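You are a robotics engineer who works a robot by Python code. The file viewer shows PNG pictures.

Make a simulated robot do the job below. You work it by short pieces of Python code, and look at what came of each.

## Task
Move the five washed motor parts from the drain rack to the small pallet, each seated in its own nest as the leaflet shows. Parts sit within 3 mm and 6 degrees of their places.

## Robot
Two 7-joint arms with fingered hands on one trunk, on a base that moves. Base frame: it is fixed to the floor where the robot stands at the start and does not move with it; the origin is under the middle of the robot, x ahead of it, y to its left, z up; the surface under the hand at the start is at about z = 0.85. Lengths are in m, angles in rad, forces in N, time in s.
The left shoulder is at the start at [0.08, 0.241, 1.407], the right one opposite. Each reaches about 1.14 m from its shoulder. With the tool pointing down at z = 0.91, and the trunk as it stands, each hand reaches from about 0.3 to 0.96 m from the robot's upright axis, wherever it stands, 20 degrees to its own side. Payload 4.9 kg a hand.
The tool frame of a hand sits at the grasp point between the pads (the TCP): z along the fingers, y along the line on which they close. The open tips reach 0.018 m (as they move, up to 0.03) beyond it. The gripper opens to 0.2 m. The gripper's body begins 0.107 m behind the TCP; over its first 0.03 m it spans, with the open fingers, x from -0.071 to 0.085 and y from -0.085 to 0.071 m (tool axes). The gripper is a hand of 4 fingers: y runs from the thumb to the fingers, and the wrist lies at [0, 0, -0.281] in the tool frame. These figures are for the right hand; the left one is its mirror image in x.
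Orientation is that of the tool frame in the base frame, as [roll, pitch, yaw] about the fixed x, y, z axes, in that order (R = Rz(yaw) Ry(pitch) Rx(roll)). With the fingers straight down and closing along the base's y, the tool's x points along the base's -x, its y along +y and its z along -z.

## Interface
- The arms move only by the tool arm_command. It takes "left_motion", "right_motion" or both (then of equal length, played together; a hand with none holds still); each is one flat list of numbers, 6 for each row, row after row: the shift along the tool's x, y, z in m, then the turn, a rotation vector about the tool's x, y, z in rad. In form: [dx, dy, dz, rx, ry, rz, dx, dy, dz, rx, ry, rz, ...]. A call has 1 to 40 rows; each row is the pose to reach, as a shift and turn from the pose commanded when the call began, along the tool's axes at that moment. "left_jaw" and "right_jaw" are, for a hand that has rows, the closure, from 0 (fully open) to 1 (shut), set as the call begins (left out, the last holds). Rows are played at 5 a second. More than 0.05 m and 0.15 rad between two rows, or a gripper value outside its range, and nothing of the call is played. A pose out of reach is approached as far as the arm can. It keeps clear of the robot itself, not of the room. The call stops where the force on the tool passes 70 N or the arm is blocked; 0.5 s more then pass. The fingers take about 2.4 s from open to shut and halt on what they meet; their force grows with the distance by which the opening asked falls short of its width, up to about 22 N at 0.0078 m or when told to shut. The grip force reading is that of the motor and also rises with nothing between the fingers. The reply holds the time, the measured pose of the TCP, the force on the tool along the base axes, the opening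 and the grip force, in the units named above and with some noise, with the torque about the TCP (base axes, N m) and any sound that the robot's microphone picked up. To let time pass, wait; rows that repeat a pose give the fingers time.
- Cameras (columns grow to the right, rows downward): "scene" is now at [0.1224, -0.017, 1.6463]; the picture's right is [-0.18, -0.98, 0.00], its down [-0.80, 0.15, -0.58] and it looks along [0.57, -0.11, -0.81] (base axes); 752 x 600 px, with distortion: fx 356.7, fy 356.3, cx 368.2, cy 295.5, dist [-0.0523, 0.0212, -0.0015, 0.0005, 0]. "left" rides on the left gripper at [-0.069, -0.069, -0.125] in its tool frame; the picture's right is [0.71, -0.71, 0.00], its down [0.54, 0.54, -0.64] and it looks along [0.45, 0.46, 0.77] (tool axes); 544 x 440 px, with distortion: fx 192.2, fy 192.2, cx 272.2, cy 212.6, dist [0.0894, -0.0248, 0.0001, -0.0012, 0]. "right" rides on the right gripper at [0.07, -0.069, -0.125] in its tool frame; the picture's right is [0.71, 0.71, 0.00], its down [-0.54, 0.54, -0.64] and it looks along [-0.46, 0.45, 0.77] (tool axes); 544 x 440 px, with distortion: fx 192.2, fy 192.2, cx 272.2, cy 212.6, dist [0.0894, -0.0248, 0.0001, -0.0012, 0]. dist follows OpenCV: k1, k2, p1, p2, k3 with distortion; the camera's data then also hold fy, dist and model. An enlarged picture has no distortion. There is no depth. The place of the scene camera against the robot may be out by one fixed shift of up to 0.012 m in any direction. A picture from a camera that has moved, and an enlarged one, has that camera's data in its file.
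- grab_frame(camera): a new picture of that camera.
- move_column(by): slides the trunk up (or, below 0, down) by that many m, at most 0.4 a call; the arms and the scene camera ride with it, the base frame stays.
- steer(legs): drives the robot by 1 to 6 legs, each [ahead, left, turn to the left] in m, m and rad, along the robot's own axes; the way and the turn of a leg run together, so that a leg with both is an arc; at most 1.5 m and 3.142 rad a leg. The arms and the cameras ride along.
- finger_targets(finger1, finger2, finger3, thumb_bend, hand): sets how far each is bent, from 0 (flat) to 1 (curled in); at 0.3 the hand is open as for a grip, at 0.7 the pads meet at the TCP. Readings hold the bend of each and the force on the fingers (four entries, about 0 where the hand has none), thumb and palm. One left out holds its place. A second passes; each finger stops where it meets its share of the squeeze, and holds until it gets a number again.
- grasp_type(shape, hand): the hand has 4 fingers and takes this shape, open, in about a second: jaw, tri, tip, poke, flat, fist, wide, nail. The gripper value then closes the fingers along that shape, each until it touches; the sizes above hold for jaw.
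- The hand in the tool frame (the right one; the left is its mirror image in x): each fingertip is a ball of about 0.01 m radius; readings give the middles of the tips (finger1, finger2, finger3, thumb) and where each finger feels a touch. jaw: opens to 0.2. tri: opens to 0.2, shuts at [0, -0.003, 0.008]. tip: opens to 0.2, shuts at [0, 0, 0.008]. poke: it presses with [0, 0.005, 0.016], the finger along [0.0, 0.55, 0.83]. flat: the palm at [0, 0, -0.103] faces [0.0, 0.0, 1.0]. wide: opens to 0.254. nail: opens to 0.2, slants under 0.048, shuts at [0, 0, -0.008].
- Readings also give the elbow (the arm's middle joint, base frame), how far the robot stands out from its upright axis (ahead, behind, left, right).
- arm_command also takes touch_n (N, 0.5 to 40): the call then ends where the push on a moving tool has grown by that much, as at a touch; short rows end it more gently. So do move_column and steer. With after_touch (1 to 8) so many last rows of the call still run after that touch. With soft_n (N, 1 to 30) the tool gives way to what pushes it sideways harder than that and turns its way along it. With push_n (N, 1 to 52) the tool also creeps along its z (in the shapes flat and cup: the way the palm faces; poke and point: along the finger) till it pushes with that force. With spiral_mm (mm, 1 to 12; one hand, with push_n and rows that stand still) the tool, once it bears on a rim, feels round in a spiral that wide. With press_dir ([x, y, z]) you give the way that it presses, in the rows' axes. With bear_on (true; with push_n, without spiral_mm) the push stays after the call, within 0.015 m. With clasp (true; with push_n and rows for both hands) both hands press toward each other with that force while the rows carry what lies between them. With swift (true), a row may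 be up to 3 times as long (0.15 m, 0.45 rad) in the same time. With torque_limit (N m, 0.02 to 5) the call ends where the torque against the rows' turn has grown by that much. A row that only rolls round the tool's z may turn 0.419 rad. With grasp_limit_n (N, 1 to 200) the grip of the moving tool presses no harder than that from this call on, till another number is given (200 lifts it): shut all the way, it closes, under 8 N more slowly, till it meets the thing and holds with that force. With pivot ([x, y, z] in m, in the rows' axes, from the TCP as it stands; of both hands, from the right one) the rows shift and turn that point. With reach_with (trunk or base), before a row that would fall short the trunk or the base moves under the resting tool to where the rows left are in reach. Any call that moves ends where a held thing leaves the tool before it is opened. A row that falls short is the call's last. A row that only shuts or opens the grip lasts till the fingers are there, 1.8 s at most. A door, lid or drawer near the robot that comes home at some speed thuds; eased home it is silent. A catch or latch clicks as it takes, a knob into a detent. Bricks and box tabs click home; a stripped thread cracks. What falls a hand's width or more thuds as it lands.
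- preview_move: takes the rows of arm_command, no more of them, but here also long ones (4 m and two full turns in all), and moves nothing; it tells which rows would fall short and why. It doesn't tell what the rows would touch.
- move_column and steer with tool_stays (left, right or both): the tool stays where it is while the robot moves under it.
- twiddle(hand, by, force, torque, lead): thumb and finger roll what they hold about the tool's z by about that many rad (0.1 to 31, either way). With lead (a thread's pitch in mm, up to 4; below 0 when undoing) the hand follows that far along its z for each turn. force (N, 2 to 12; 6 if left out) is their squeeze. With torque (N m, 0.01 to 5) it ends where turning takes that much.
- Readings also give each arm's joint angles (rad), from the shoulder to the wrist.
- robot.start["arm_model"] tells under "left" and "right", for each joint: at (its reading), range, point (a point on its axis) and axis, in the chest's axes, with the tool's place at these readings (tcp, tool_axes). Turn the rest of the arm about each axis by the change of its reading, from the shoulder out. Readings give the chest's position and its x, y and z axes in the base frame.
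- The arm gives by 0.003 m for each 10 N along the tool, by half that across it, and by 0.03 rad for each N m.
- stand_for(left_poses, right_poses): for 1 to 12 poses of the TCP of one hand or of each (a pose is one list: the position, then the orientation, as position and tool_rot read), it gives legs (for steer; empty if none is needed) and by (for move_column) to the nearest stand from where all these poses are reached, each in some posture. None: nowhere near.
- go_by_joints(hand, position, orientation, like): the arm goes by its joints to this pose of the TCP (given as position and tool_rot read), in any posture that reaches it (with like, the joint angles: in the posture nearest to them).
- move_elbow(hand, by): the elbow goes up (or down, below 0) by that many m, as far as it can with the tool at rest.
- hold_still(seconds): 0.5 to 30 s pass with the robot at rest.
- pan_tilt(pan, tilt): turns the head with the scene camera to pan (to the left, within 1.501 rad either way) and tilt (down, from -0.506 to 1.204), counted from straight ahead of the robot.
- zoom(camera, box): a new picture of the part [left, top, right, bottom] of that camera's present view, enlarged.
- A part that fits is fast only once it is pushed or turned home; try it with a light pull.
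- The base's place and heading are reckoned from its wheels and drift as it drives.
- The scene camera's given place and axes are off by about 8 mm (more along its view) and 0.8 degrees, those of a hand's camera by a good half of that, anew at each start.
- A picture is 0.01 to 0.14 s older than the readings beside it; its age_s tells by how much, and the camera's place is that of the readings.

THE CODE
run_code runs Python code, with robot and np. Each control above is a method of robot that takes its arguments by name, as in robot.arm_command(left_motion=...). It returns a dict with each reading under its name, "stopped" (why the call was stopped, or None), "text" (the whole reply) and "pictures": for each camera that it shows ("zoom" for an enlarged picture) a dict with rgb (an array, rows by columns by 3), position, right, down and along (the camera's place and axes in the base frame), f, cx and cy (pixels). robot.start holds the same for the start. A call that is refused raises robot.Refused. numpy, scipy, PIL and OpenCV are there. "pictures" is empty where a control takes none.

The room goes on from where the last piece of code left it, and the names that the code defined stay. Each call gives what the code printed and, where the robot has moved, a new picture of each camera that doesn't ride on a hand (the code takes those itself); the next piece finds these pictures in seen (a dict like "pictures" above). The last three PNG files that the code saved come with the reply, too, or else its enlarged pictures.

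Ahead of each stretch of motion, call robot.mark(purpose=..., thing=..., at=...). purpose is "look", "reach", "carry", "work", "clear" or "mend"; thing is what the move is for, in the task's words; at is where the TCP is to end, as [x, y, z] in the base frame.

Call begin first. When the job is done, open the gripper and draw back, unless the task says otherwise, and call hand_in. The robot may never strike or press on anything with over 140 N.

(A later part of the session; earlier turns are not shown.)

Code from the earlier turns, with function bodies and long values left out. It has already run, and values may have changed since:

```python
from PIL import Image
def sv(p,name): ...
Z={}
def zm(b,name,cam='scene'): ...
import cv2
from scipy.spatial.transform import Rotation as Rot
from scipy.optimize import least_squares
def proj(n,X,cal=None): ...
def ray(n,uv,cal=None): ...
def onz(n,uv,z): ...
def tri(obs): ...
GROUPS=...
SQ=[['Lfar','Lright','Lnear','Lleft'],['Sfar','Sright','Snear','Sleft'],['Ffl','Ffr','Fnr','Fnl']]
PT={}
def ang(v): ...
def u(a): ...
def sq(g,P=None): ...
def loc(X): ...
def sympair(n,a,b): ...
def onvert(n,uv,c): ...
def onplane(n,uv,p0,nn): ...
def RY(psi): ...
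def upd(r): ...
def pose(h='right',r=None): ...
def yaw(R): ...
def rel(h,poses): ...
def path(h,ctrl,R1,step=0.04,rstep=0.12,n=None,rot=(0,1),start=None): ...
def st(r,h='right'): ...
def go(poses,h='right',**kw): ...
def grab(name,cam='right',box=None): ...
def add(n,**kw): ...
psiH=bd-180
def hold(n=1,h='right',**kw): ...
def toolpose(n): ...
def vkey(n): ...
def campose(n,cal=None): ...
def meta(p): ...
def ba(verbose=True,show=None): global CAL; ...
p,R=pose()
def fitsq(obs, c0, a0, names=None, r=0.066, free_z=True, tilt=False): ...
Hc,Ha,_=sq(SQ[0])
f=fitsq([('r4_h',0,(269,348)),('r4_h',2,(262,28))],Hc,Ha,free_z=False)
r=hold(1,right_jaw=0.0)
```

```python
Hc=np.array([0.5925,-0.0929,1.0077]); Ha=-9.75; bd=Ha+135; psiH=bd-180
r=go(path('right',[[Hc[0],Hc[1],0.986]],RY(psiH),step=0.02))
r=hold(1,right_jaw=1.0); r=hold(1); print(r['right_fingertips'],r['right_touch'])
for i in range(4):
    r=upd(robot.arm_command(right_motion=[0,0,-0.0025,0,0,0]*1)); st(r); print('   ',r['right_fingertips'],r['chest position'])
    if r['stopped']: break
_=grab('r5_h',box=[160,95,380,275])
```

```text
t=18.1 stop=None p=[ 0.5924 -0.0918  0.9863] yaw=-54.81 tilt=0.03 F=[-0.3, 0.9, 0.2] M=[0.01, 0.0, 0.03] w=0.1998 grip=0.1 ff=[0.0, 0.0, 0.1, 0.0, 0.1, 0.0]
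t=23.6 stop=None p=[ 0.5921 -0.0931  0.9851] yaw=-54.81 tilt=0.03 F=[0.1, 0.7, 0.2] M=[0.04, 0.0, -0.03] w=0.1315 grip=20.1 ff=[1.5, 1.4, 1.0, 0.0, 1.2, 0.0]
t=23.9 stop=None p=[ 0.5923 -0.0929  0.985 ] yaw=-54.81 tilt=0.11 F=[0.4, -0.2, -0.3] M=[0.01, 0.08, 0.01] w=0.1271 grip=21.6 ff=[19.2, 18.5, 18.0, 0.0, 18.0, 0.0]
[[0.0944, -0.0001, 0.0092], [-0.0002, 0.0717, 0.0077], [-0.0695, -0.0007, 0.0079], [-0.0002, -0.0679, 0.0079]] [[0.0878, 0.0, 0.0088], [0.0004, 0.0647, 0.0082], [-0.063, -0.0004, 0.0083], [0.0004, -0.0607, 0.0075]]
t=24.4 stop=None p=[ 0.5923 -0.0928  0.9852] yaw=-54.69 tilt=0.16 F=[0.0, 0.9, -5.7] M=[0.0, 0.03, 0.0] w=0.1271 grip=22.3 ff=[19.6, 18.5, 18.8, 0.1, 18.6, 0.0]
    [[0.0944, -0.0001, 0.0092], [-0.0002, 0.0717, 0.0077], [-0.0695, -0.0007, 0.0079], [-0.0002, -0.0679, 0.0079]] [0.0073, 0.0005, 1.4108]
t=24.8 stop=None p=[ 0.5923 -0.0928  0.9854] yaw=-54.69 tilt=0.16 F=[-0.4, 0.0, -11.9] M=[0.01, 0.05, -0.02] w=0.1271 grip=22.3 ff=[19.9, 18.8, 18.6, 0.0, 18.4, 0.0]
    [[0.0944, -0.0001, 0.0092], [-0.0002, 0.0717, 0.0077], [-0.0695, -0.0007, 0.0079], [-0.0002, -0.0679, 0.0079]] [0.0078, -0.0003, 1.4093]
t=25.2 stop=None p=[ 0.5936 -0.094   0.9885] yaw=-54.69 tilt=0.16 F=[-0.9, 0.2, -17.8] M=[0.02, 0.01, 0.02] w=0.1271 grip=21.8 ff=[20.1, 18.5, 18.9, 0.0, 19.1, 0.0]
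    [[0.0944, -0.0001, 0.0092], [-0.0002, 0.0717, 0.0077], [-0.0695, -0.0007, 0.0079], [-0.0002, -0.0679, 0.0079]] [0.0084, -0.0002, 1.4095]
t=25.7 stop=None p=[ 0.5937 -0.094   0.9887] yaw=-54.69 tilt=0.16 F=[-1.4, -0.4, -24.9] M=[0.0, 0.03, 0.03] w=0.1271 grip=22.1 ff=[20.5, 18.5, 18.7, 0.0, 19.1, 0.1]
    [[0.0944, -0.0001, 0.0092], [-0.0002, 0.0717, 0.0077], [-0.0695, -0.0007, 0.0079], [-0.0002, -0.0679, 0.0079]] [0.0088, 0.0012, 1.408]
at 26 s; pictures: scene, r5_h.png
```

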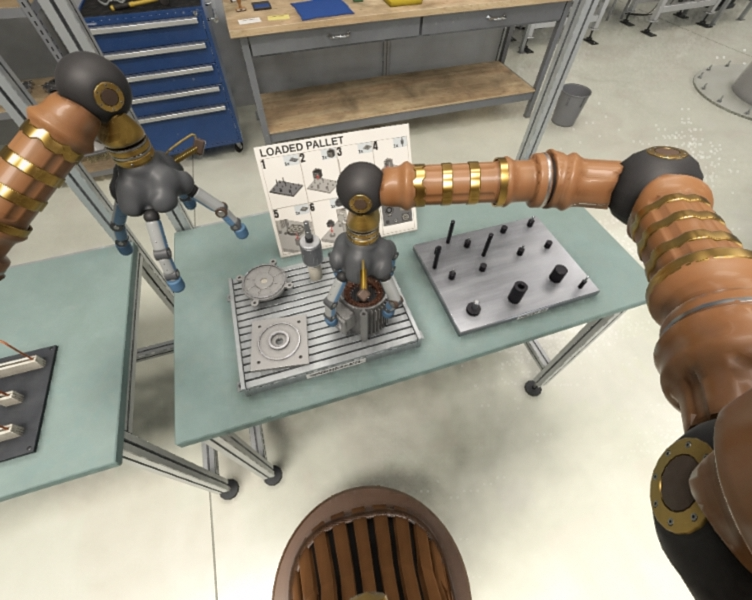

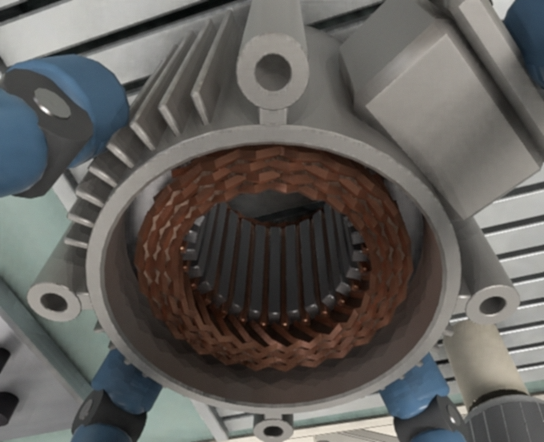

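```python
f=fitsq([('r5_h',2,(273,72)),('r5_h',3,(54,302)),('r5_h',1,(493,304.5)),('r5_h',0,(273,431))],Hc,Ha,tilt=True); print(f)
p,R=toolpose('r5_h'); print(p,R.T@(f[0]-p))
print(r['text'])
for i in range(3):
    r=upd(robot.arm_command(right_motion=[0,0,-0.0025,0,0,0]*1)); st(r); print('   ',r['right_fingertips'],r['chest position'])
    if r['stopped']: break
_=grab('r6_h',box=[160,95,380,275])
```

```text
(array([ 0.5906, -0.0915,  1.0089]), np.float64(-9.666817812965695), array([-0.0978, -0.1886]), array([ 0.1, -0.3, -0.1,  0.1, -0.5,  0.4,  0.7, -0.2]))
[ 0.5915 -0.093   0.9886] [ 0.0018  0.0001 -0.0203]
t: 25.7
left_position: [0.6807, 0.2497, 1.1344]
left_tool_rot: [-3.141, -0.002, 3.141]
left_wrist_force: [-0.4, 0.6, 0.3]
left_moment: [0.01, 0.07, -0.01]
left_width: 0.1999
left_grip_force: 0.1
left_shape: jaw
left_bend: [0.3, 0.3, 0.3, 0.3]
left_finger forces: [0.0, 0.0, 0.0, 0.1, 0.0, 0.1]
left_fingertips: [[-0.1101, 0.0003, 0.0081], [0.0003, 0.1108, 0.0075], [0.1097, -0.0003, 0.0077], [-0.0002, -0.1098, 0.0077]]
left_joint angles: [0.796, 1.18, -1.187, 1.824, 1.248, -2.016, 2.449]
left_elbow: [0.4004, 0.5144, 1.2538]
right_position: [0.5937, -0.094, 0.9887]
right_tool_rot: [-3.139, 0.001, 2.187]
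right_wrist_force: [-1.4, -0.4, -24.9]
right_moment: [0.0, 0.03, 0.03]
right_width: 0.1271
right_grip_force: 22.1
right_shape: jaw
right_bend: [0.36, 0.45, 0.46, 0.47]
right_finger forces: [20.5, 18.5, 18.7, 0.0, 19.1, 0.1]
right_fingertips: [[0.0944, -0.0001, 0.0092], [-0.0002, 0.0717, 0.0077], [-0.0695, -0.0007, 0.0079], [-0.0002, -0.0679, 0.0079]]
right_touch: [[0.0878, -0.0001, 0.0099], [-0.0002, 0.0648, 0.0082], [-0.0622, -0.0006, 0.0082], [0.0003, -0.0609, 0.0078]]
right_joint angles: [0.672, 1.389, -1.756, 1.974, 1.326, -1.475, 0.717]
right_elbow: [0.4488, -0.482, 1.3198]
right joints allow a turn about the tool's z of: [2.443, -3.665]
trunk travel left (down, up): [-0.428, 0.412]
robot x, y, heading: [0.0022, -0.0018, -0.002]
stands out: [0.801, 0.3, 0.607, 0.554]
chest position: [0.0088, 0.0012, 1.408]
chest axes: [[1.0, 0.0001, -0.0066], [-0.0001, 1.0, -0.0003], [0.0066, 0.0003, 1.0]]
head pan, tilt: [-0.185, 0.942]
t=26.1 stop=None p=[ 0.594  -0.0945  0.989 ] yaw=-54.69 tilt=0.16 F=[-1.2, 1.1, -30.6] M=[-0.07, -0.01, 0.0] w=0.1272 grip=21.8 ff=[20.8, 18.7, 18.5, 0.0, 18.5, 0.1]
    [[0.0944, -0.0001, 0.0092], [-0.0002, 0.0717, 0.0077], [-0.0695, -0.0007, 0.0079], [-0.0002, -0.0679, 0.0079]] [0.0093, 0.001, 1.408]
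t=26.6 stop=None p=[ 0.5939 -0.0947  0.9905] yaw=-54.98 tilt=0.31 F=[0.6, 0.8, -36.9] M=[-0.17, -0.06, -0.02] w=0.1274 grip=21.9 ff=[20.8, 18.9, 19.0, 0.0, 17.9, 0.0]
    [[0.093, 0.0001, 0.0089], [-0.0002, 0.0717, 0.0077], [-0.0695, -0.0007, 0.0079], [-0.0002, -0.0679, 0.0079]] [0.0111, -0.0004, 1.409]
t=27.1 stop=None p=[ 0.5936 -0.0928  0.9922] yaw=-54.81 tilt=0.30 F=[0.7, 0.3, -37.1] M=[-0.2, -0.04, 0.05] w=0.1274 grip=21.8 ff=[20.6, 19.0, 19.4, 0.1, 17.7, 0.1]
    [[0.093, 0.0001, 0.0089], [-0.0013, 0.071, 0.0078], [-0.0709, -0.0012, 0.0073], [-0.0002, -0.0679, 0.0079]] [0.0108, -0.0003, 1.4091]
at 27 s; pictures: scene, r6_h.png
```

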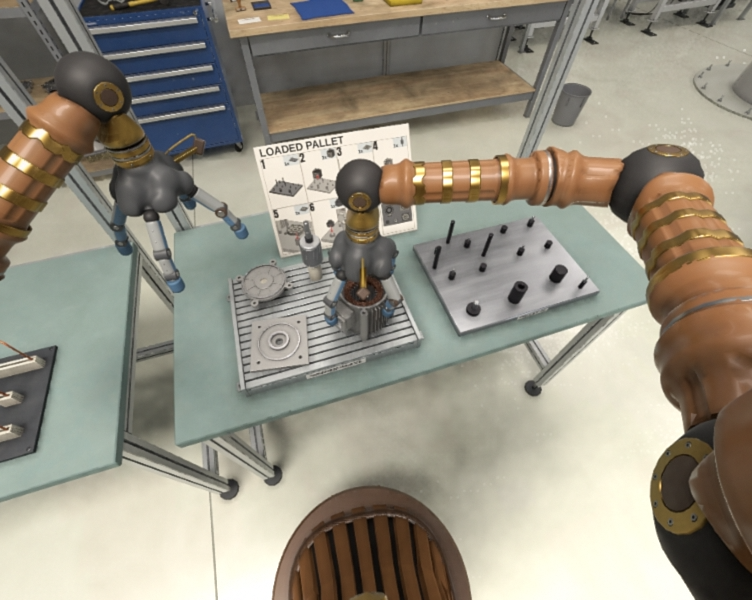

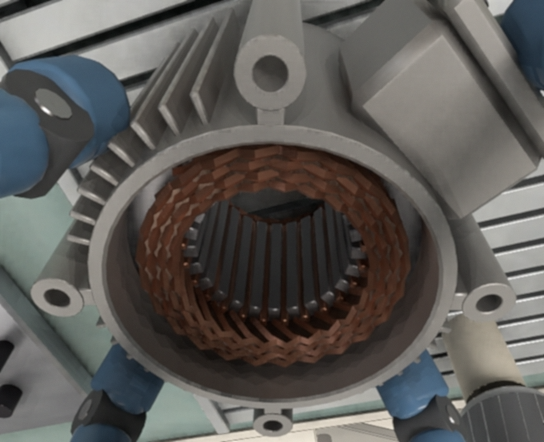

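```python
def inhand(n,obs,c0,a0,tilt=True):
    f=fitsq([(n,k,uv) for k,uv in obs.items()],c0,a0,tilt=tilt); p,R=toolpose(n)
    print(n,'world',f[0],round(f[1],2),'tilt',f[2],'res',f[3],'| tcp',p,'in tool',R.T@(f[0]-p),'dyaw',round(f[1]-yaw(R),2)); return f
inhand('r6_h',{2:(270,74),3:(57,297.5),1:(489,302),0:(272.5,425.5)},Hc,Ha)
def track(n0,n1,uvs,w=22):
    a=cv2.cvtColor(Z[n0]['rgb'],cv2.COLOR_RGB2GRAY).astype(np.float32); b=cv2.cvtColor(Z[n1]['rgb'],cv2.COLOR_RGB2GRAY).astype(np.float32); out={}
    for k,uv in uvs.items():
        ww=w[k] if isinstance(w,dict) else w
        T=cv2.getRectSubPix(a,(2*ww+1,2*ww+1),tuple(map(float,uv))); S=cv2.getRectSubPix(b,(2*ww+61,2*ww+61),tuple(map(float,uv)))
        m=cv2.matchTemplate(S,T,cv2.TM_CCOEFF_NORMED); j,i=np.unravel_index(m.argmax(),m.shape)
        sub=lambda l,c,r_: 0.5*(l-r_)/(l-2*c+r_)
        di=sub(m[j,i-1],m[j,i],m[j,i+1]) if 0<i<60 else 0; dj=sub(m[j-1,i],m[j,i],m[j+1,i]) if 0<j<60 else 0
        out[k]=(round(float(uv[0]+i+di-30),1),round(float(uv[1]+j+dj-30),1))
    return out
HU={2:(270,74),3:(57,297.5),1:(489,302),0:(272.5,425.5)}; HW={2:24,3:16,1:16,0:11}
robot.mark(purpose='carry',thing='motor housing',at=[0.7284,-0.39,0.992])
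r=upd(robot.arm_command(right_motion=[0,0,-0.002,0,0,0, 0,0,-0.005,0,0,0, 0,0,-0.008,0,0,0, 0,0,-0.010,0,0,0])); st(r)
grab('r7_h',box=[160,95,380,275]); o=track('r6_h','r7_h',HU,HW); print(o); inhand('r7_h',o,Hc,Ha)
```

```text
r6_h world [ 0.5927 -0.0926  1.0105] -9.57 tilt [0.2797 0.1439] res [ 0.1 -0.9  0.3  0.7 -0.8  0.9  0.5 -0.5] | tcp [ 0.5929 -0.0936  0.9927] in tool [ 0.0009  0.0004 -0.0178] dyaw 45.34
t=28.8 stop=stopped in row 4 (right hand): the held thing left the tool; the commanded pose is now the measured one p=[ 0.5917 -0.0895  1.0152] yaw=-54.46 tilt=0.33 F=[-4.0, 5.3, -1.2] M=[0.03, 0.0, 0.05] w=0.0634 grip=22.1 ff=[7.3, 0.1, 0.0, 0.0, 0.1, 0.0]
{2: (251.2, 52.8), 3: (42.3, 300.7), 1: (478.5, 297.0), 0: (248.6, 403.6)}
r7_h world [ 0.587  -0.0918  1.036 ] -9.91 tilt [0.0846 4.7054] res [  2.1  14.8 -18.8 -20.4  -1.5 -10.6  23.   12.3] | tcp [ 0.5927 -0.0892  1.0167] in tool [ 0.0012 -0.0061 -0.0193] dyaw 44.64
at 29 s; pictures: scene, r7_h.png
```

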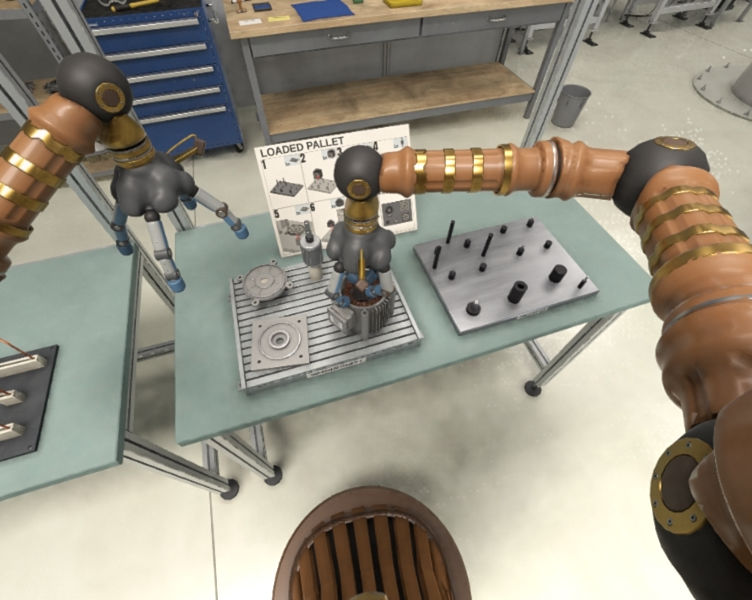

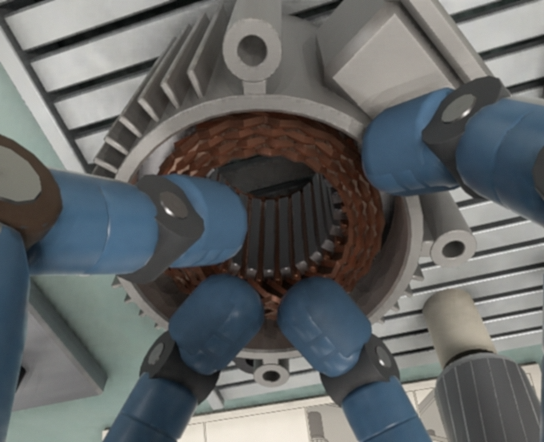

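```python
print(r['text'][r['text'].find('right_position'):])
grab('s7',cam='scene',box=[320,250,405,345])
print(fitsq([('r7_h',2,(251,49)),('r7_h',1,(453,250)),('r7_h',0,(271,376))],Hc,Ha,free_z=False))
# photometric plane alignment between r5_h and r6_h, for the rack and for the housing's top
def gray(n): return cv2.GaussianBlur(cv2.cvtColor(Z[n]['rgb'],cv2.COLOR_RGB2GRAY).astype(np.float32),(0,0),1.2)
from scipy.ndimage import map_coordinates
def align(n0,n1,mask,z,x0=None):
    vs,us=np.nonzero(mask); o,R=campose(n0); p=Z[n0]
    d=np.c_[(us-p['cx'])/p['f'],(vs-p['cy'])/p['f'],np.ones(len(us))]@R.T; X=o+d*((z-o[2])/d[:,2])[:,None]
    g0=gray(n0)[vs,us]; G=gray(n1); c=np.array([0.5925,-0.093,0.9])
    def f(x):
        uv=proj(n1,c+x[:3]+(X-c)@Rot.from_rotvec(x[3:6]).as_matrix().T); g=map_coordinates(G,[uv[:,1],uv[:,0]],order=1,mode='nearest')
        return (g-g.mean())/g.std()-(g0-g0.mean())/g0.std()
    s=least_squares(f,np.zeros(6) if x0 is None else x0,x_scale=0.001,diff_step=None,loss='soft_l1',f_scale=0.1); return s.x*1000,s.fun.std()
m=np.zeros((442,544),np.uint8)
for poly in [[(5,5),(200,5),(140,70),(60,40),(5,45)],[(300,3),(370,3),(335,35),(305,18)],[(490,215),(540,180),(540,350),(505,335),(525,300)],[(10,215),(60,205),(55,235),(25,275)],[(165,405),(240,420),(240,440),(170,440)]]: cv2.fillPoly(m,[np.array(poly)],1)
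mh=np.zeros((442,544),np.uint8); cv2.ellipse(mh,(273,268),(182,135),0,0,360,1,22)
for c_,r_ in [((273,72),30),((54,302),20),((493,304),20),((273,431),9)]: cv2.circle(mh,c_,r_,1,-1)
print('rack',align('r5_h','r6_h',m,0.8995)); print('housing',align('r5_h','r6_h',mh,1.0077))
im=Z['r5_h']['rgb'].copy(); im[m>0,1]=255; im[mh>0,0]=255
Image.fromarray(np.hstack([im,Z['r6_h']['rgb']])).save('dbg.png')
```

```text
right_position: [0.5917, -0.0895, 1.0152]
right_tool_rot: [3.136, 0.001, 2.191]
right_wrist_force: [-4.0, 5.3, -1.2]
right_moment: [0.03, 0.0, 0.05]
right_width: 0.0634
right_grip_force: 22.1
right_shape: jaw
right_bend: [0.54, 0.71, 0.71, 0.6]
right_finger forces: [7.3, 0.1, 0.0, 0.0, 0.1, 0.0]
right_fingertips: [[0.0509, -0.001, 0.0061], [0.0, 0.0184, -0.0028], [-0.0171, 0.0001, -0.0037], [0.0003, -0.0241, -0.0002]]
right_touch: [[0.0503, 0.0049, 0.0169], -, -, -]
right_joint angles: [0.67, 1.414, -1.712, 1.993, 1.361, -1.501, 0.721]
right_elbow: [0.4532, -0.4831, 1.3325]
right joints allow a turn about the tool's z of: [2.443, -3.665]
trunk travel left (down, up): [-0.428, 0.412]
robot x, y, heading: [0.0021, -0.0017, -0.002]
stands out: [0.8, 0.3, 0.607, 0.553]
chest position: [0.0071, 0.0031, 1.4094]
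chest axes: [[1.0, 0.0004, -0.0047], [-0.0004, 1.0, -0.0011], [0.0047, 0.0011, 1.0]]
head pan, tilt: [-0.185, 0.942]
stopped in row 4 (right hand): the held thing left the tool; the commanded pose is now the measured one
(array([ 0.5937, -0.0918,  1.0077]), np.float64(-7.453004505518122), array([0., 0.]), array([ 0.9,  1.9, -0.4, -2.4, -1. , -1.9]))
rack (array([ 0.6473, -0.664 , -0.7066, -1.9647,  0.9082, -0.9661]), np.float32(0.07996376))
housing (array([ 1.352 , -0.2563,  1.6903,  7.3669,  6.1   ,  1.6204]), np.float32(0.12045378))
at 31 s; pictures: s7.png, dbg.png
```

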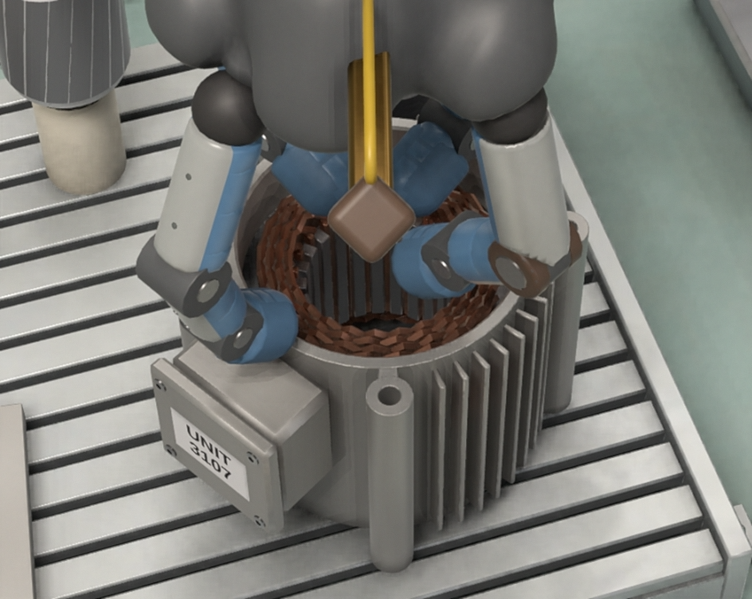

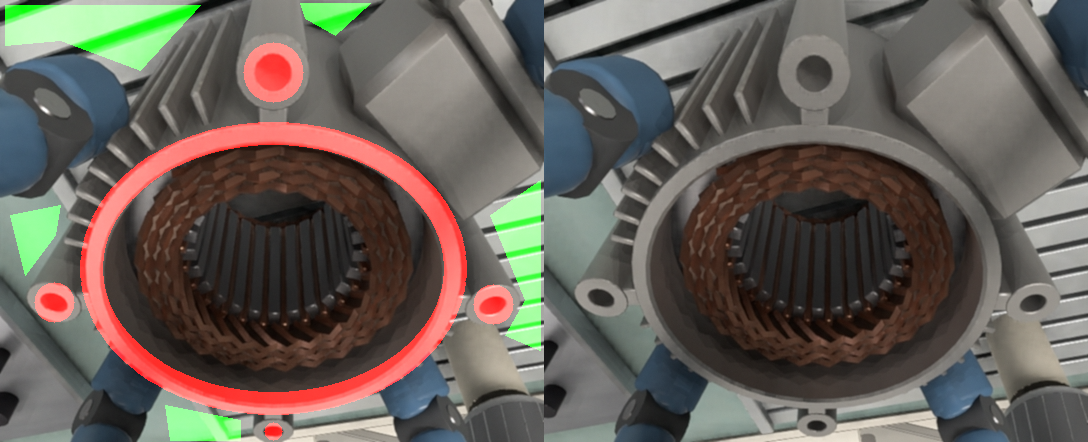

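```python
def overlay(n,tips,p,R,extra=[]):
    im=Z[n]['rgb'].copy()
    for t in tips:
        X=p+R@np.array(t); uv=proj(n,X)[0]; o,Rc=campose(n); d=(X-o)@Rc[:,2]
        cv2.circle(im,tuple(np.round(uv).astype(int).tolist()),int(round(Z[n]['f']*0.01/d)),(255,255,0),1); cv2.circle(im,tuple(np.round(uv).astype(int).tolist()),2,(255,0,0),-1)
    for X in extra: cv2.circle(im,tuple(np.round(proj(n,X)[0]).astype(int).tolist()),3,(0,255,0),-1)
    return im
p,R=toolpose('r7_h')
a=overlay('r7_h',r['right_fingertips'],p,R,[p+R@np.array([0.0503,0.0049,0.0169])]); b=overlay('s7',r['right_fingertips'],p,R,[p+R@np.array([0.0503,0.0049,0.0169])])
Image.fromarray(a).save('a.png'); Image.fromarray(b).save('b.png')
p,R=toolpose('r2'); Image.fromarray(overlay('s2',robot.start['right_fingertips'],p,R)).save('c.png')
```

```text
at 31 s; pictures: a.png, b.png, c.png
```

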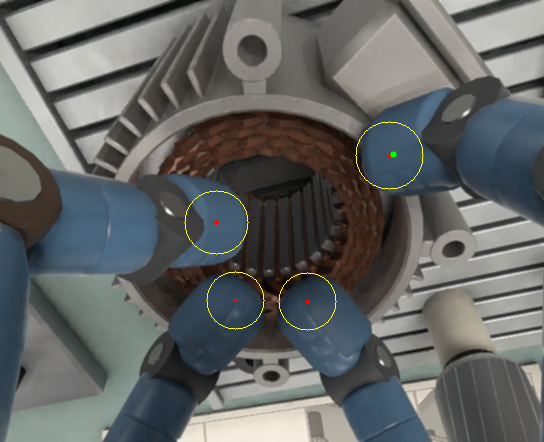

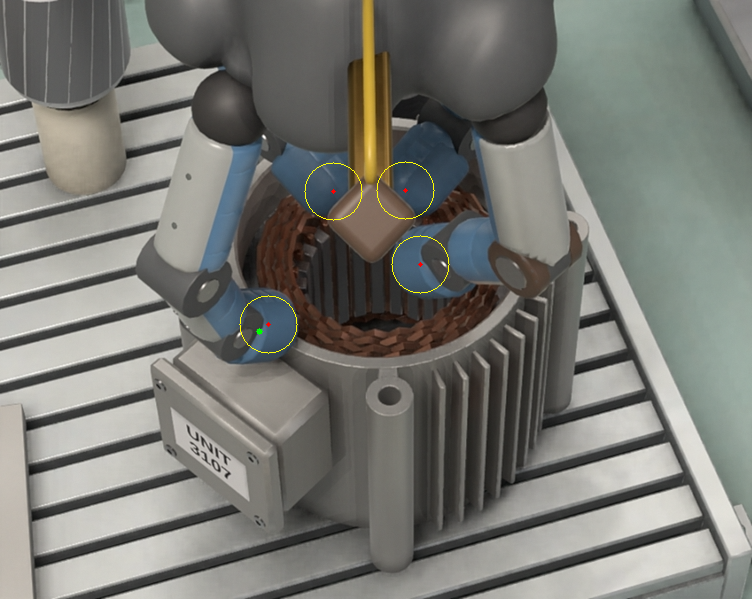

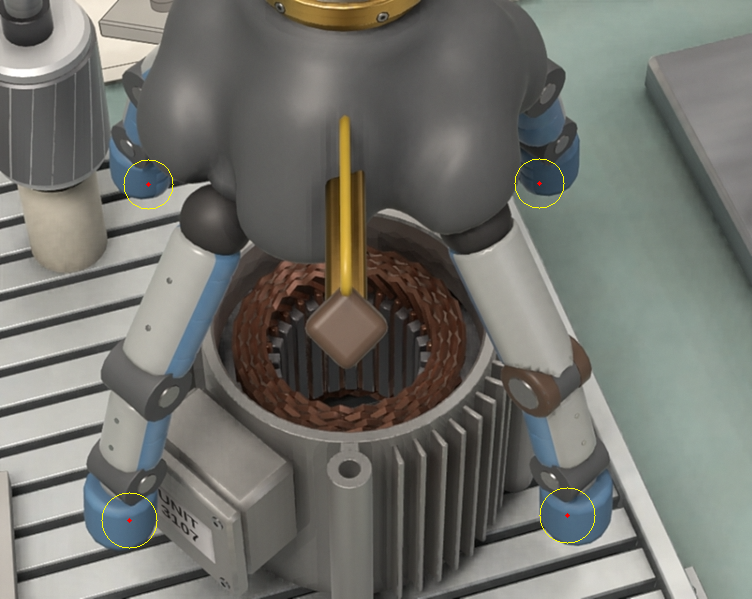

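```python
def lean(psi,toward,beta):
    return Rot.from_rotvec(u(toward+90)*np.radians(beta)).as_matrix()@RY(psi)
Hc=np.array([0.5937,-0.0918,1.0077]); Ha=-7.45; bd=Ha+135
Rg=lean(bd-30-90,bd-30,10.5); print(Rg,Rg@np.array([0,0.07,0.008]))
pre=np.array([Hc[0],Hc[1],1.05])
ps=path('right',[(0.592,-0.090,1.045),pre],Rg,rot=(0.25,1),n=16)
print(robot.preview_move(right_motion=rel('right',ps))['text'])
print(robot.preview_move(right_motion=rel('right',[((0.728,-0.39,0.965),lean(66.8,156.8,10.5))]))['text'])
print(np.round([np.linalg.norm(Rot.from_matrix(a[1].T@b[1]).as_rotvec()) for a,b in zip(ps,ps[1:])],3))
```

```text
[[-0.9913 -0.1292  0.0239]
 [-0.1314  0.9747 -0.1807]
 [-0.     -0.1822 -0.9833]] [-0.0089  0.0668 -0.0206]
every row is in reach
right fingertips at the last pose, as now bent (base frame): [[0.545, -0.103, 1.045], [0.593, -0.076, 1.05], [0.612, -0.092, 1.053], [0.598, -0.118, 1.055]]
every row is in reach
right fingertips at the last pose, as now bent (base frame): [[0.709, -0.441, 0.96], [0.711, -0.386, 0.966], [0.734, -0.377, 0.969], [0.75, -0.403, 0.97]]
[0.    0.    0.    0.009 0.08  0.108 0.128 0.14  0.145 0.141 0.13  0.106 0.064 0.033 0.013]
at 33 s; pictures: scene
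```

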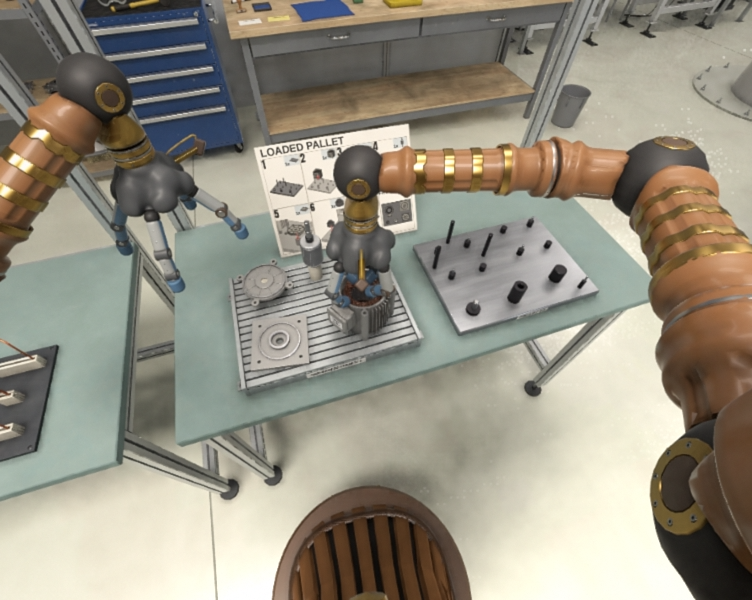

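```python
p0,Rr=pose()
zz=p0[2]+(1.05-p0[2])*(1-(1-np.arange(1,17)/16)**4)
ps=[(np.r_[p[:2],z],R) for (p,R),z in zip(path('right',[pre],Rg,rot=(0.1,1),n=16),zz)]
robot.mark(purpose='mend',thing='motor housing',at=[float(Hc[0]),float(Hc[1]),0.963])
r=go(ps,right_jaw=0.0)
grab('r8'); grab('r8_h',box=[175,75,375,245]); grab('s8',cam='scene',box=[305,235,430,335])
for k in range(4): print(k,proj('r8_h',Hc+0.066*u(Ha+90*k)),proj('s8',Hc+0.066*u(Ha+90*k)))
```

```text
t=36.6 stop=None p=[ 0.5958 -0.0936  1.0506] yaw=7.14 tilt=10.75 F=[0.5, -1.3, -0.3] M=[-0.02, -0.01, 0.02] w=0.1997 grip=0.2 ff=[0.0, 0.0, 0.0, 0.0, 0.1, 0.0]
0 [[146.7639 343.9763]] [[338.3971 180.2739]]
1 [[352.5497 407.1852]] [[168.2601 324.8558]]
2 [[451.1762 201.9918]] [[356.3215 466.4273]]
3 [[186.6859 116.4921]] [[524.5537 307.9869]]
at 37 s; pictures: scene, r8.png, r8_h.png, s8.png
```

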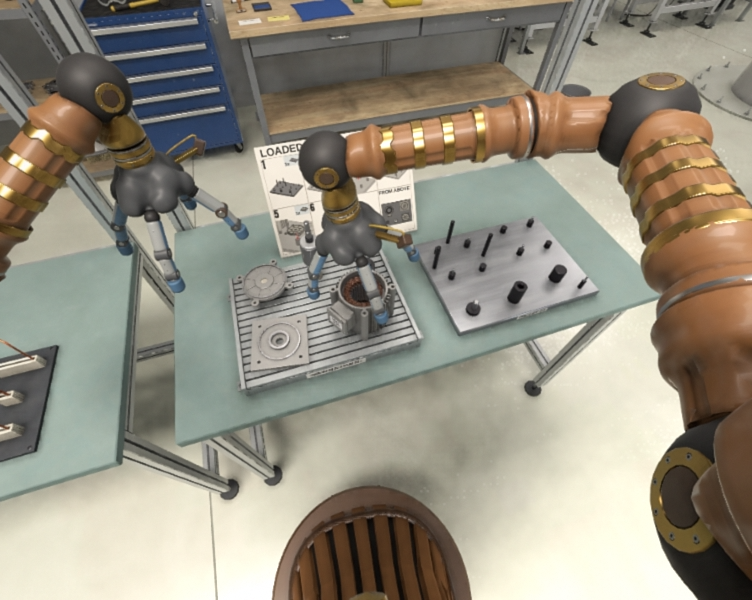

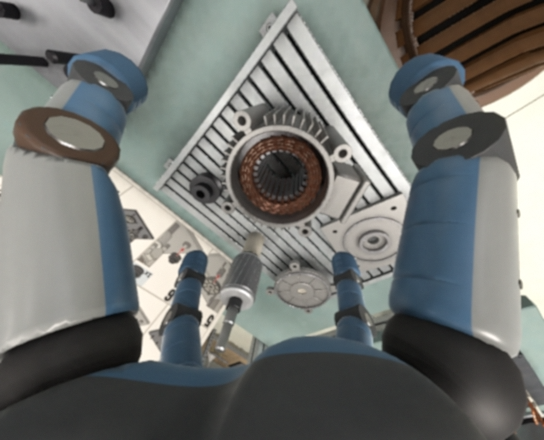

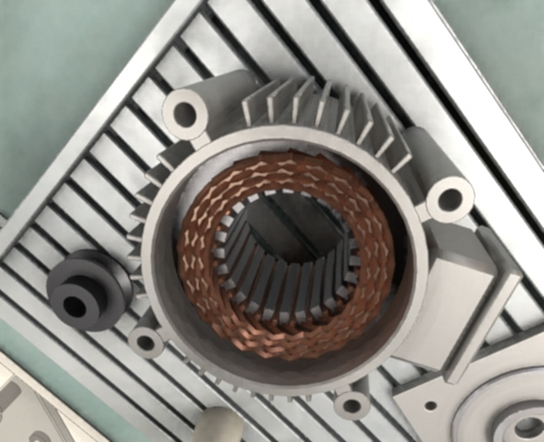

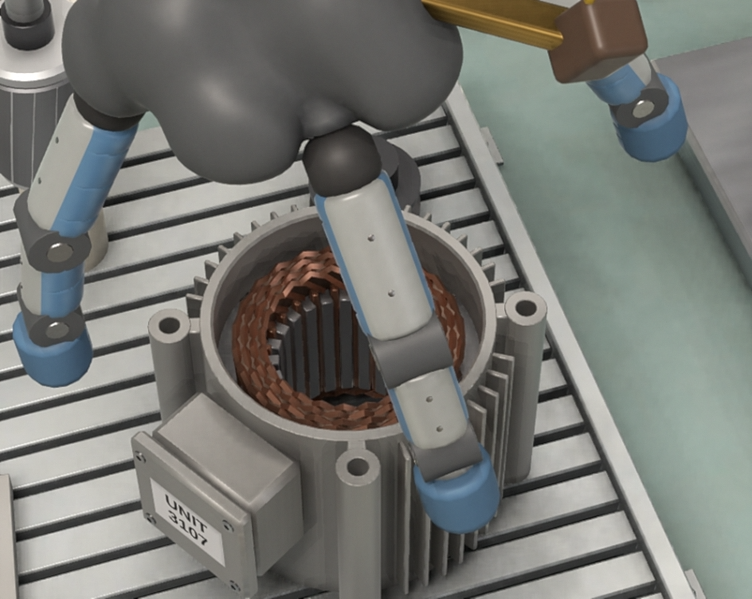

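```python
grab('r8_s',box=[205,225,345,355]); grab('r8_f',box=[325,185,425,285]); grab('r8_p',box=[0,0,140,100])
for k in ['Sfar','Sright','Snear','Sleft','Sc']: print(k,proj('r8_s',PT[k]))
for k in ['Ffl','Ffr','Fnr','Fnl']: print(k,proj('r8_f',PT[k]))
for k in ['HpN','HpF','HsNR','HsFL','RodL','RodF','RodR']: print(k,proj('r8_p',PT[k]))
```

```text
Sfar [[254.8868 235.6308]]
Sright [[341.1093 146.3483]]
Snear [[487.3366 221.1305]]
Sleft [[387.2638 298.3025]]
Sc [[365.7198 233.8119]]
Ffl [[202.3874 358.6493]]
Ffr [[106.2231 207.5258]]
Fnr [[357.2337 104.3949]]
Fnl [[437.8991 282.4312]]
HpN [[323.2629  37.9898]]
HpF [[-73.4249  46.057 ]]
HsNR [[  38.8977 -285.5776]]
HsFL [[286.5409 315.7254]]
RodL [[214.1033 257.4872]]
RodF [[-121.667   252.1411]]
RodR [[-520.3458 -391.0439]]
at 37 s; pictures: r8_s.png, r8_f.png, r8_p.png
```

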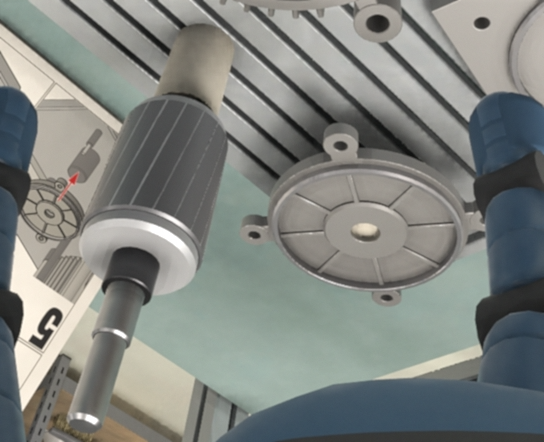

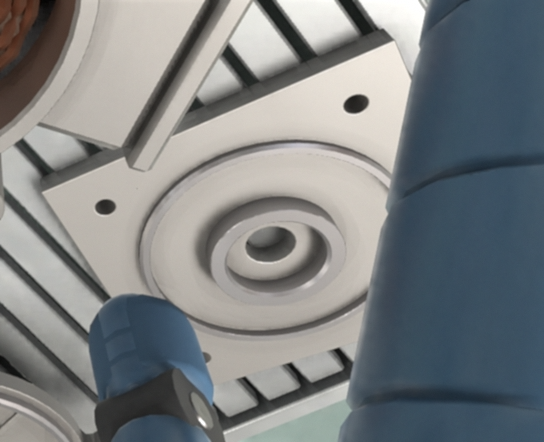

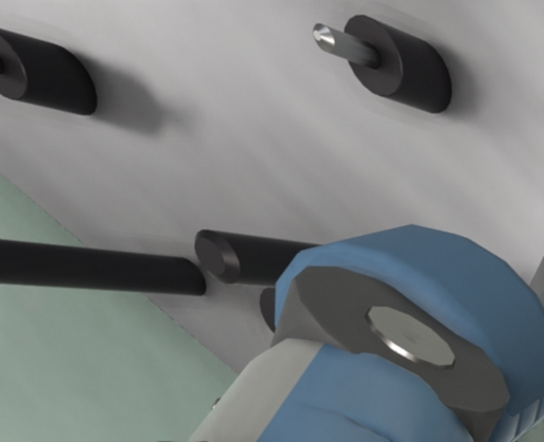

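```python
add('r8_h',H0=(145,343),H1=(352,407),H2=(450,201),H3=(185,115),Pul=(73.5,306.5),Ffr=(430.5,406))
add('s8',H1=(169,325),H2=(357,466),H3=(525,308))
add('r8_s',Sfar=(254,235),Sright=(340.5,145),Sleft=(386.5,297.5),Sc=(365.5,232.5),H1=(377.5,23),Ffr=(481.5,23.5),RotTop=(85.5,424))
add('rotor',RotTop=(299,50))
add('r8_f',Ffr=(104.5,206.5),Fnr=(356,103))
add('r8_p',HpN=(322,36),RodL=(210,256))
SQ.append(['H0','H1','H2','H3']); GROUPS.append(['H0','H1','H2','H3','Lfar'])
for k in range(4): PT['H%d'%k]=Hc+0.066*u(Ha+90*k)
ba(show=['HpN','HpF','RotTop','Pul','Sc'])
for g in SQ: print(sq(g))
```

```text
cost 24.609951978030228
scene [-0.001   0.0005  0.0116 -0.0036  0.0016  0.0039]
left [-0.001   0.002   0.0092  0.0001 -0.0014  0.0012]
right [ 0.0022  0.0037 -0.0021  0.0036  0.0004 -0.008 ]
HpN [ 0.6765 -0.3491  0.9168] sd [0.9 0.7 2.5] {}
HpF [ 0.7807 -0.4307  0.9167] sd [1.2 0.8 2.6] {}
RodL [ 0.7199 -0.3147  0.9645] sd [0.9 0.7 2.5] {'s_p1': [0.1, -0.7]}
FsFL [ 0.8132 -0.5576  0.902 ] sd [1.7 1.  3. ] {'r_p3': [-0.3, 1.3]}
Pul [ 0.7346 -0.1244  0.9305] sd [1.  0.7 2.7] {'r_h': [0.1, -0.9]}
Sright [0.687  0.0751 0.9396] sd [0.9 0.7 2.7] {'r_h': [0.5, 1.2]}
Sc [0.7108 0.1363 0.9432] sd [1.  0.8 2.7] {}
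RotTop [0.7353 0.0087 1.0917] sd [0.9 0.8 2.7] {}
(array([ 0.5914, -0.0923,  1.0084]), np.float64(-10.09850350152938), np.float64(0.06602373446914084))
(array([0.7108, 0.1366, 0.9397]), np.float64(-21.161037989679038), np.float64(0.0660071204206783))
(array([0.5524, 0.1125, 0.9086]), np.float64(42.90912123110707), np.float64(0.06599469014318911))
(array([ 0.594 , -0.092 ,  1.0085]), np.float64(-7.447394084651904), np.float64(0.06599373554267367))
at 37 s; pictures: none, as the robot has not moved
```

```python
p,R=toolpose('r8')
X,e=tri({'s8':(643,108),'r8_p':(411,337)}); print('thumb DIP disc in tool',R.T@(X-p),e)
# finger2 side view: intersect with its plane (tool x = const)
xs=(R.T@(X-p))[0]
for nm,uv,x in [('DIP',(56,329),xs),('PIP',(58,252),xs)]: print(nm,R.T@(onplane('s8',uv,p+R@[x,0,0],R[:,0])-p))
Hc0=np.array(sq(SQ[0])[0]); e0=u(sq(SQ[0])[1]+135)
for nm,uv,d in [('cover bottom',(258,533),0.0857),('box bottom at wall',(319,470),None)]:
    X=onplane('housing',uv,Hc0+e0*d,e0) if d else onplane('housing',uv,Hc0+u(sq(SQ[0])[1]+225)*0.024,u(sq(SQ[0])[1]+225)); print(nm,(X-Hc0)@e0,X[2]-Hc0[2])
a=sq(SQ[0])[1]+180+15
for uv in [(428,378),(430,537)]: print('fin',onvert('housing',uv,Hc0+0.063*u(a)))
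im=Z['s8']['rgb'].copy()
for zt,col in [(0.018,(255,255,0))]:
    for t in [(0,0.1135),(0.1135,0),(0,-0.1135)]:
        for an in np.linspace(0,6.28,60):
            X=p+R@np.array([t[0]+0.010*np.cos(an),t[1]+0.010*np.sin(an),zt]); cv2.circle(im,tuple(np.round(proj('s8',X)[0]).astype(int).tolist()),1,col,-1)
Image.fromarray(im).save('a.png')
Image.fromarray(cv2.resize(Z['s8']['rgb'][200:420,0:160],None,fx=3,fy=3,interpolation=cv2.INTER_CUBIC)).save('b.png')
```

```text
thumb DIP disc in tool [ 0.0115 -0.1081 -0.027 ] 0.00010925888249547079
DIP [ 0.0115  0.1056 -0.0279]
PIP [ 0.0115  0.0926 -0.0656]
cover bottom 0.08570000000000004 -0.06800088215618316
box bottom at wall 0.05406230969446903 -0.06422032184534776
fin (np.float64(1.0122723069903543), np.float64(0.001056071056045259))
fin (np.float64(0.904428463237273), np.float64(0.002339182251094328))
at 37 s; pictures: a.png, b.png
```

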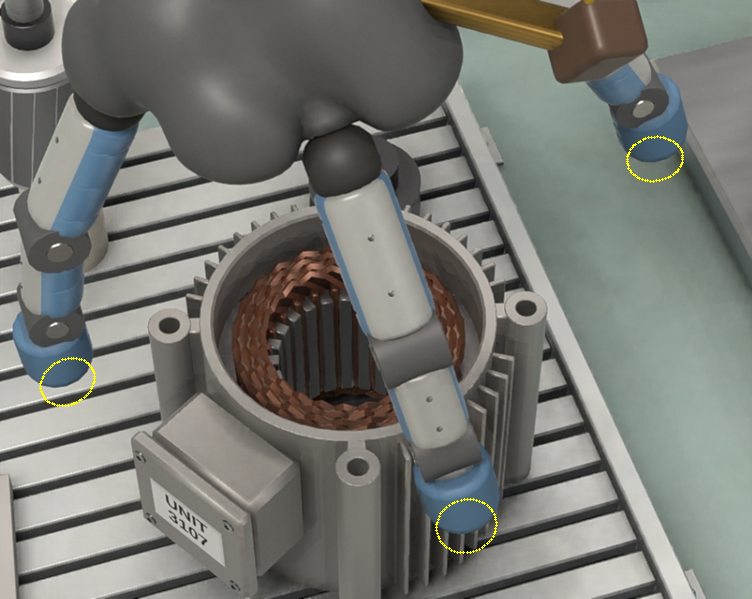

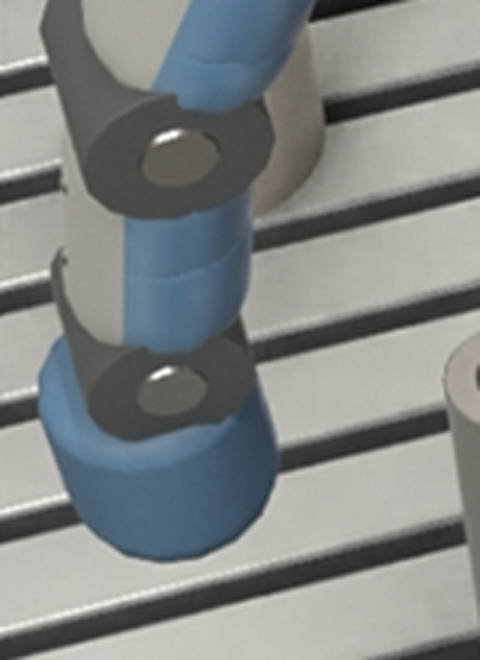

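```python
Hc,Ha,_=sq(SQ[3]); bd=Ha+135; Rg=lean(bd-120,bd-30,10.5)
DZ=0.007
tgt=np.array([Hc[0],Hc[1],0.967])+0.0015*u(bd-30)
r=go(path('right',[tgt],Rg,step=0.02))
print(r['stopped'],tgt)
if not r['stopped'] and max(r['right_finger forces'])<1:
    r=hold(1,right_jaw=1.0); r=hold(2); print(r['right_fingertips'],r.get('right_touch'),r['right_bend'])
grab('r9'); grab('s9',cam='scene',box=[305,235,430,335])
```

```text
t=38.3 stop=None p=[ 0.5936 -0.0898  0.9669] yaw=7.49 tilt=10.52 F=[-0.2, 0.1, -0.6] M=[-0.01, -0.03, 0.01] w=0.1997 grip=0.1 ff=[0.0, 0.0, 0.0, 0.0, 0.1, 0.0]
None [ 0.5938 -0.0905  0.967 ]
t=42.2 stop=None p=[ 0.5935 -0.0895  0.9672] yaw=7.49 tilt=10.41 F=[0.3, 1.4, -1.0] M=[0.07, -0.04, -0.03] w=0.1237 grip=18.7 ff=[1.3, 3.1, 0.8, 0.0, 0.6, 0.0]
t=42.8 stop=None p=[ 0.5943 -0.0919  0.9675] yaw=7.14 tilt=10.30 F=[-0.1, 0.7, 1.1] M=[0.03, -0.06, -0.31] w=0.1173 grip=22.2 ff=[19.9, 23.9, 18.6, 0.0, 18.4, 0.1]
[[0.0687, -0.0007, 0.0081], [-0.001, 0.0653, 0.008], [-0.0692, -0.0006, 0.0085], [-0.0002, -0.0695, 0.0079]] [[0.0635, 0.0003, 0.0084], [0.0003, 0.0629, 0.0071], [-0.0641, 0.0025, 0.0061], [-0.0017, -0.0633, 0.0053]] [0.46, 0.48, 0.46, 0.46]
at 43 s; pictures: scene, r9.png, s9.png
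```

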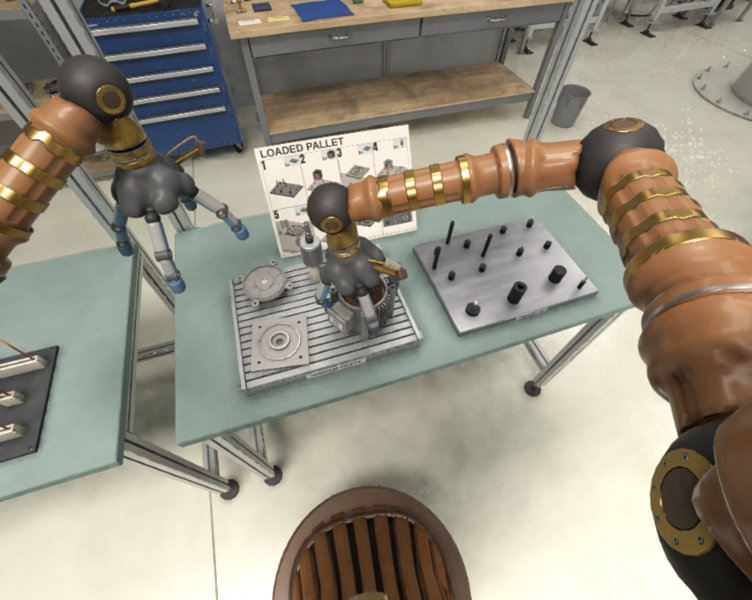

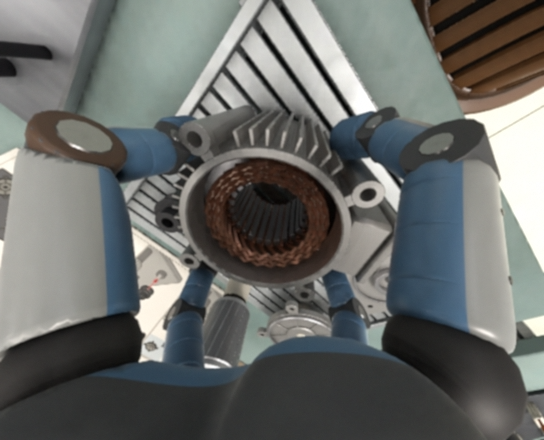

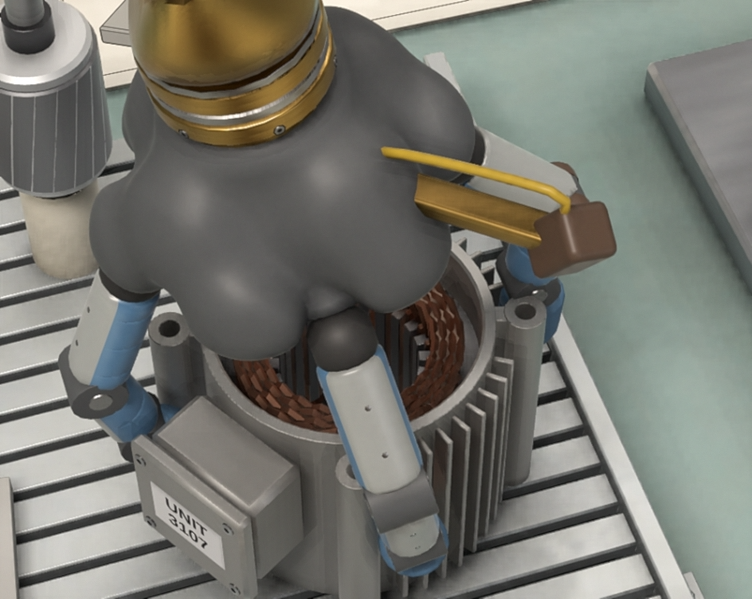

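```python
BOXH=[165,105,405,305]
grab('h0',box=BOXH)
def up(dz,n,**kw):
    p,R=pose(); e=np.arange(1,n+1)/n; e=e*e*(3-2*e) if n>2 else e
    v=R.T@np.array([0,0,dz]); r=upd(robot.arm_command(right_motion=[float(x) for f in e for x in list(v*f)+[0,0,0]],**kw)); st(r); return r
robot.mark(purpose='carry',thing='motor housing',at=[0.7284,-0.39,0.967])
r=up(0.012,4); grab('h1',box=BOXH)
r=up(0.005,3); grab('h2',box=BOXH); print(r['right_fingertips'],r.get('right_touch'))
for k in range(4): print(k,proj('h0',Hc+0.066*u(Ha+90*k)))
```

```text
t=43.8 stop=None p=[ 0.5949 -0.0932  0.9683] yaw=7.27 tilt=10.24 F=[1.1, -0.1, -32.2] M=[0.07, -0.21, -0.08] w=0.1159 grip=21.8 ff=[18.8, 28.3, 20.5, 0.0, 16.9, 0.1]
t=44.8 stop=None p=[ 0.594  -0.091   0.9736] yaw=7.60 tilt=10.64 F=[-0.4, 0.2, -36.7] M=[-0.11, -0.06, -0.03] w=0.1118 grip=22.5 ff=[19.5, 35.8, 30.9, 0.0, 22.7, 0.0]
[[0.0675, 0.0015, 0.008], [-0.0004, 0.0653, 0.0086], [-0.0629, 0.0013, 0.0079], [-0.0001, -0.0659, 0.008]] [[0.0634, 0.0007, 0.0086], [-0.0004, 0.0632, 0.0082], [-0.0615, 0.0014, 0.008], [-0.002, -0.0627, 0.0055]]
0 [[ 59.5719 344.3035]]
1 [[314.5285 419.469 ]]
2 [[453.7253 198.2461]]
3 [[71.9785 77.0231]]
at 45 s; pictures: scene, h0.png, h1.png, h2.png
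```

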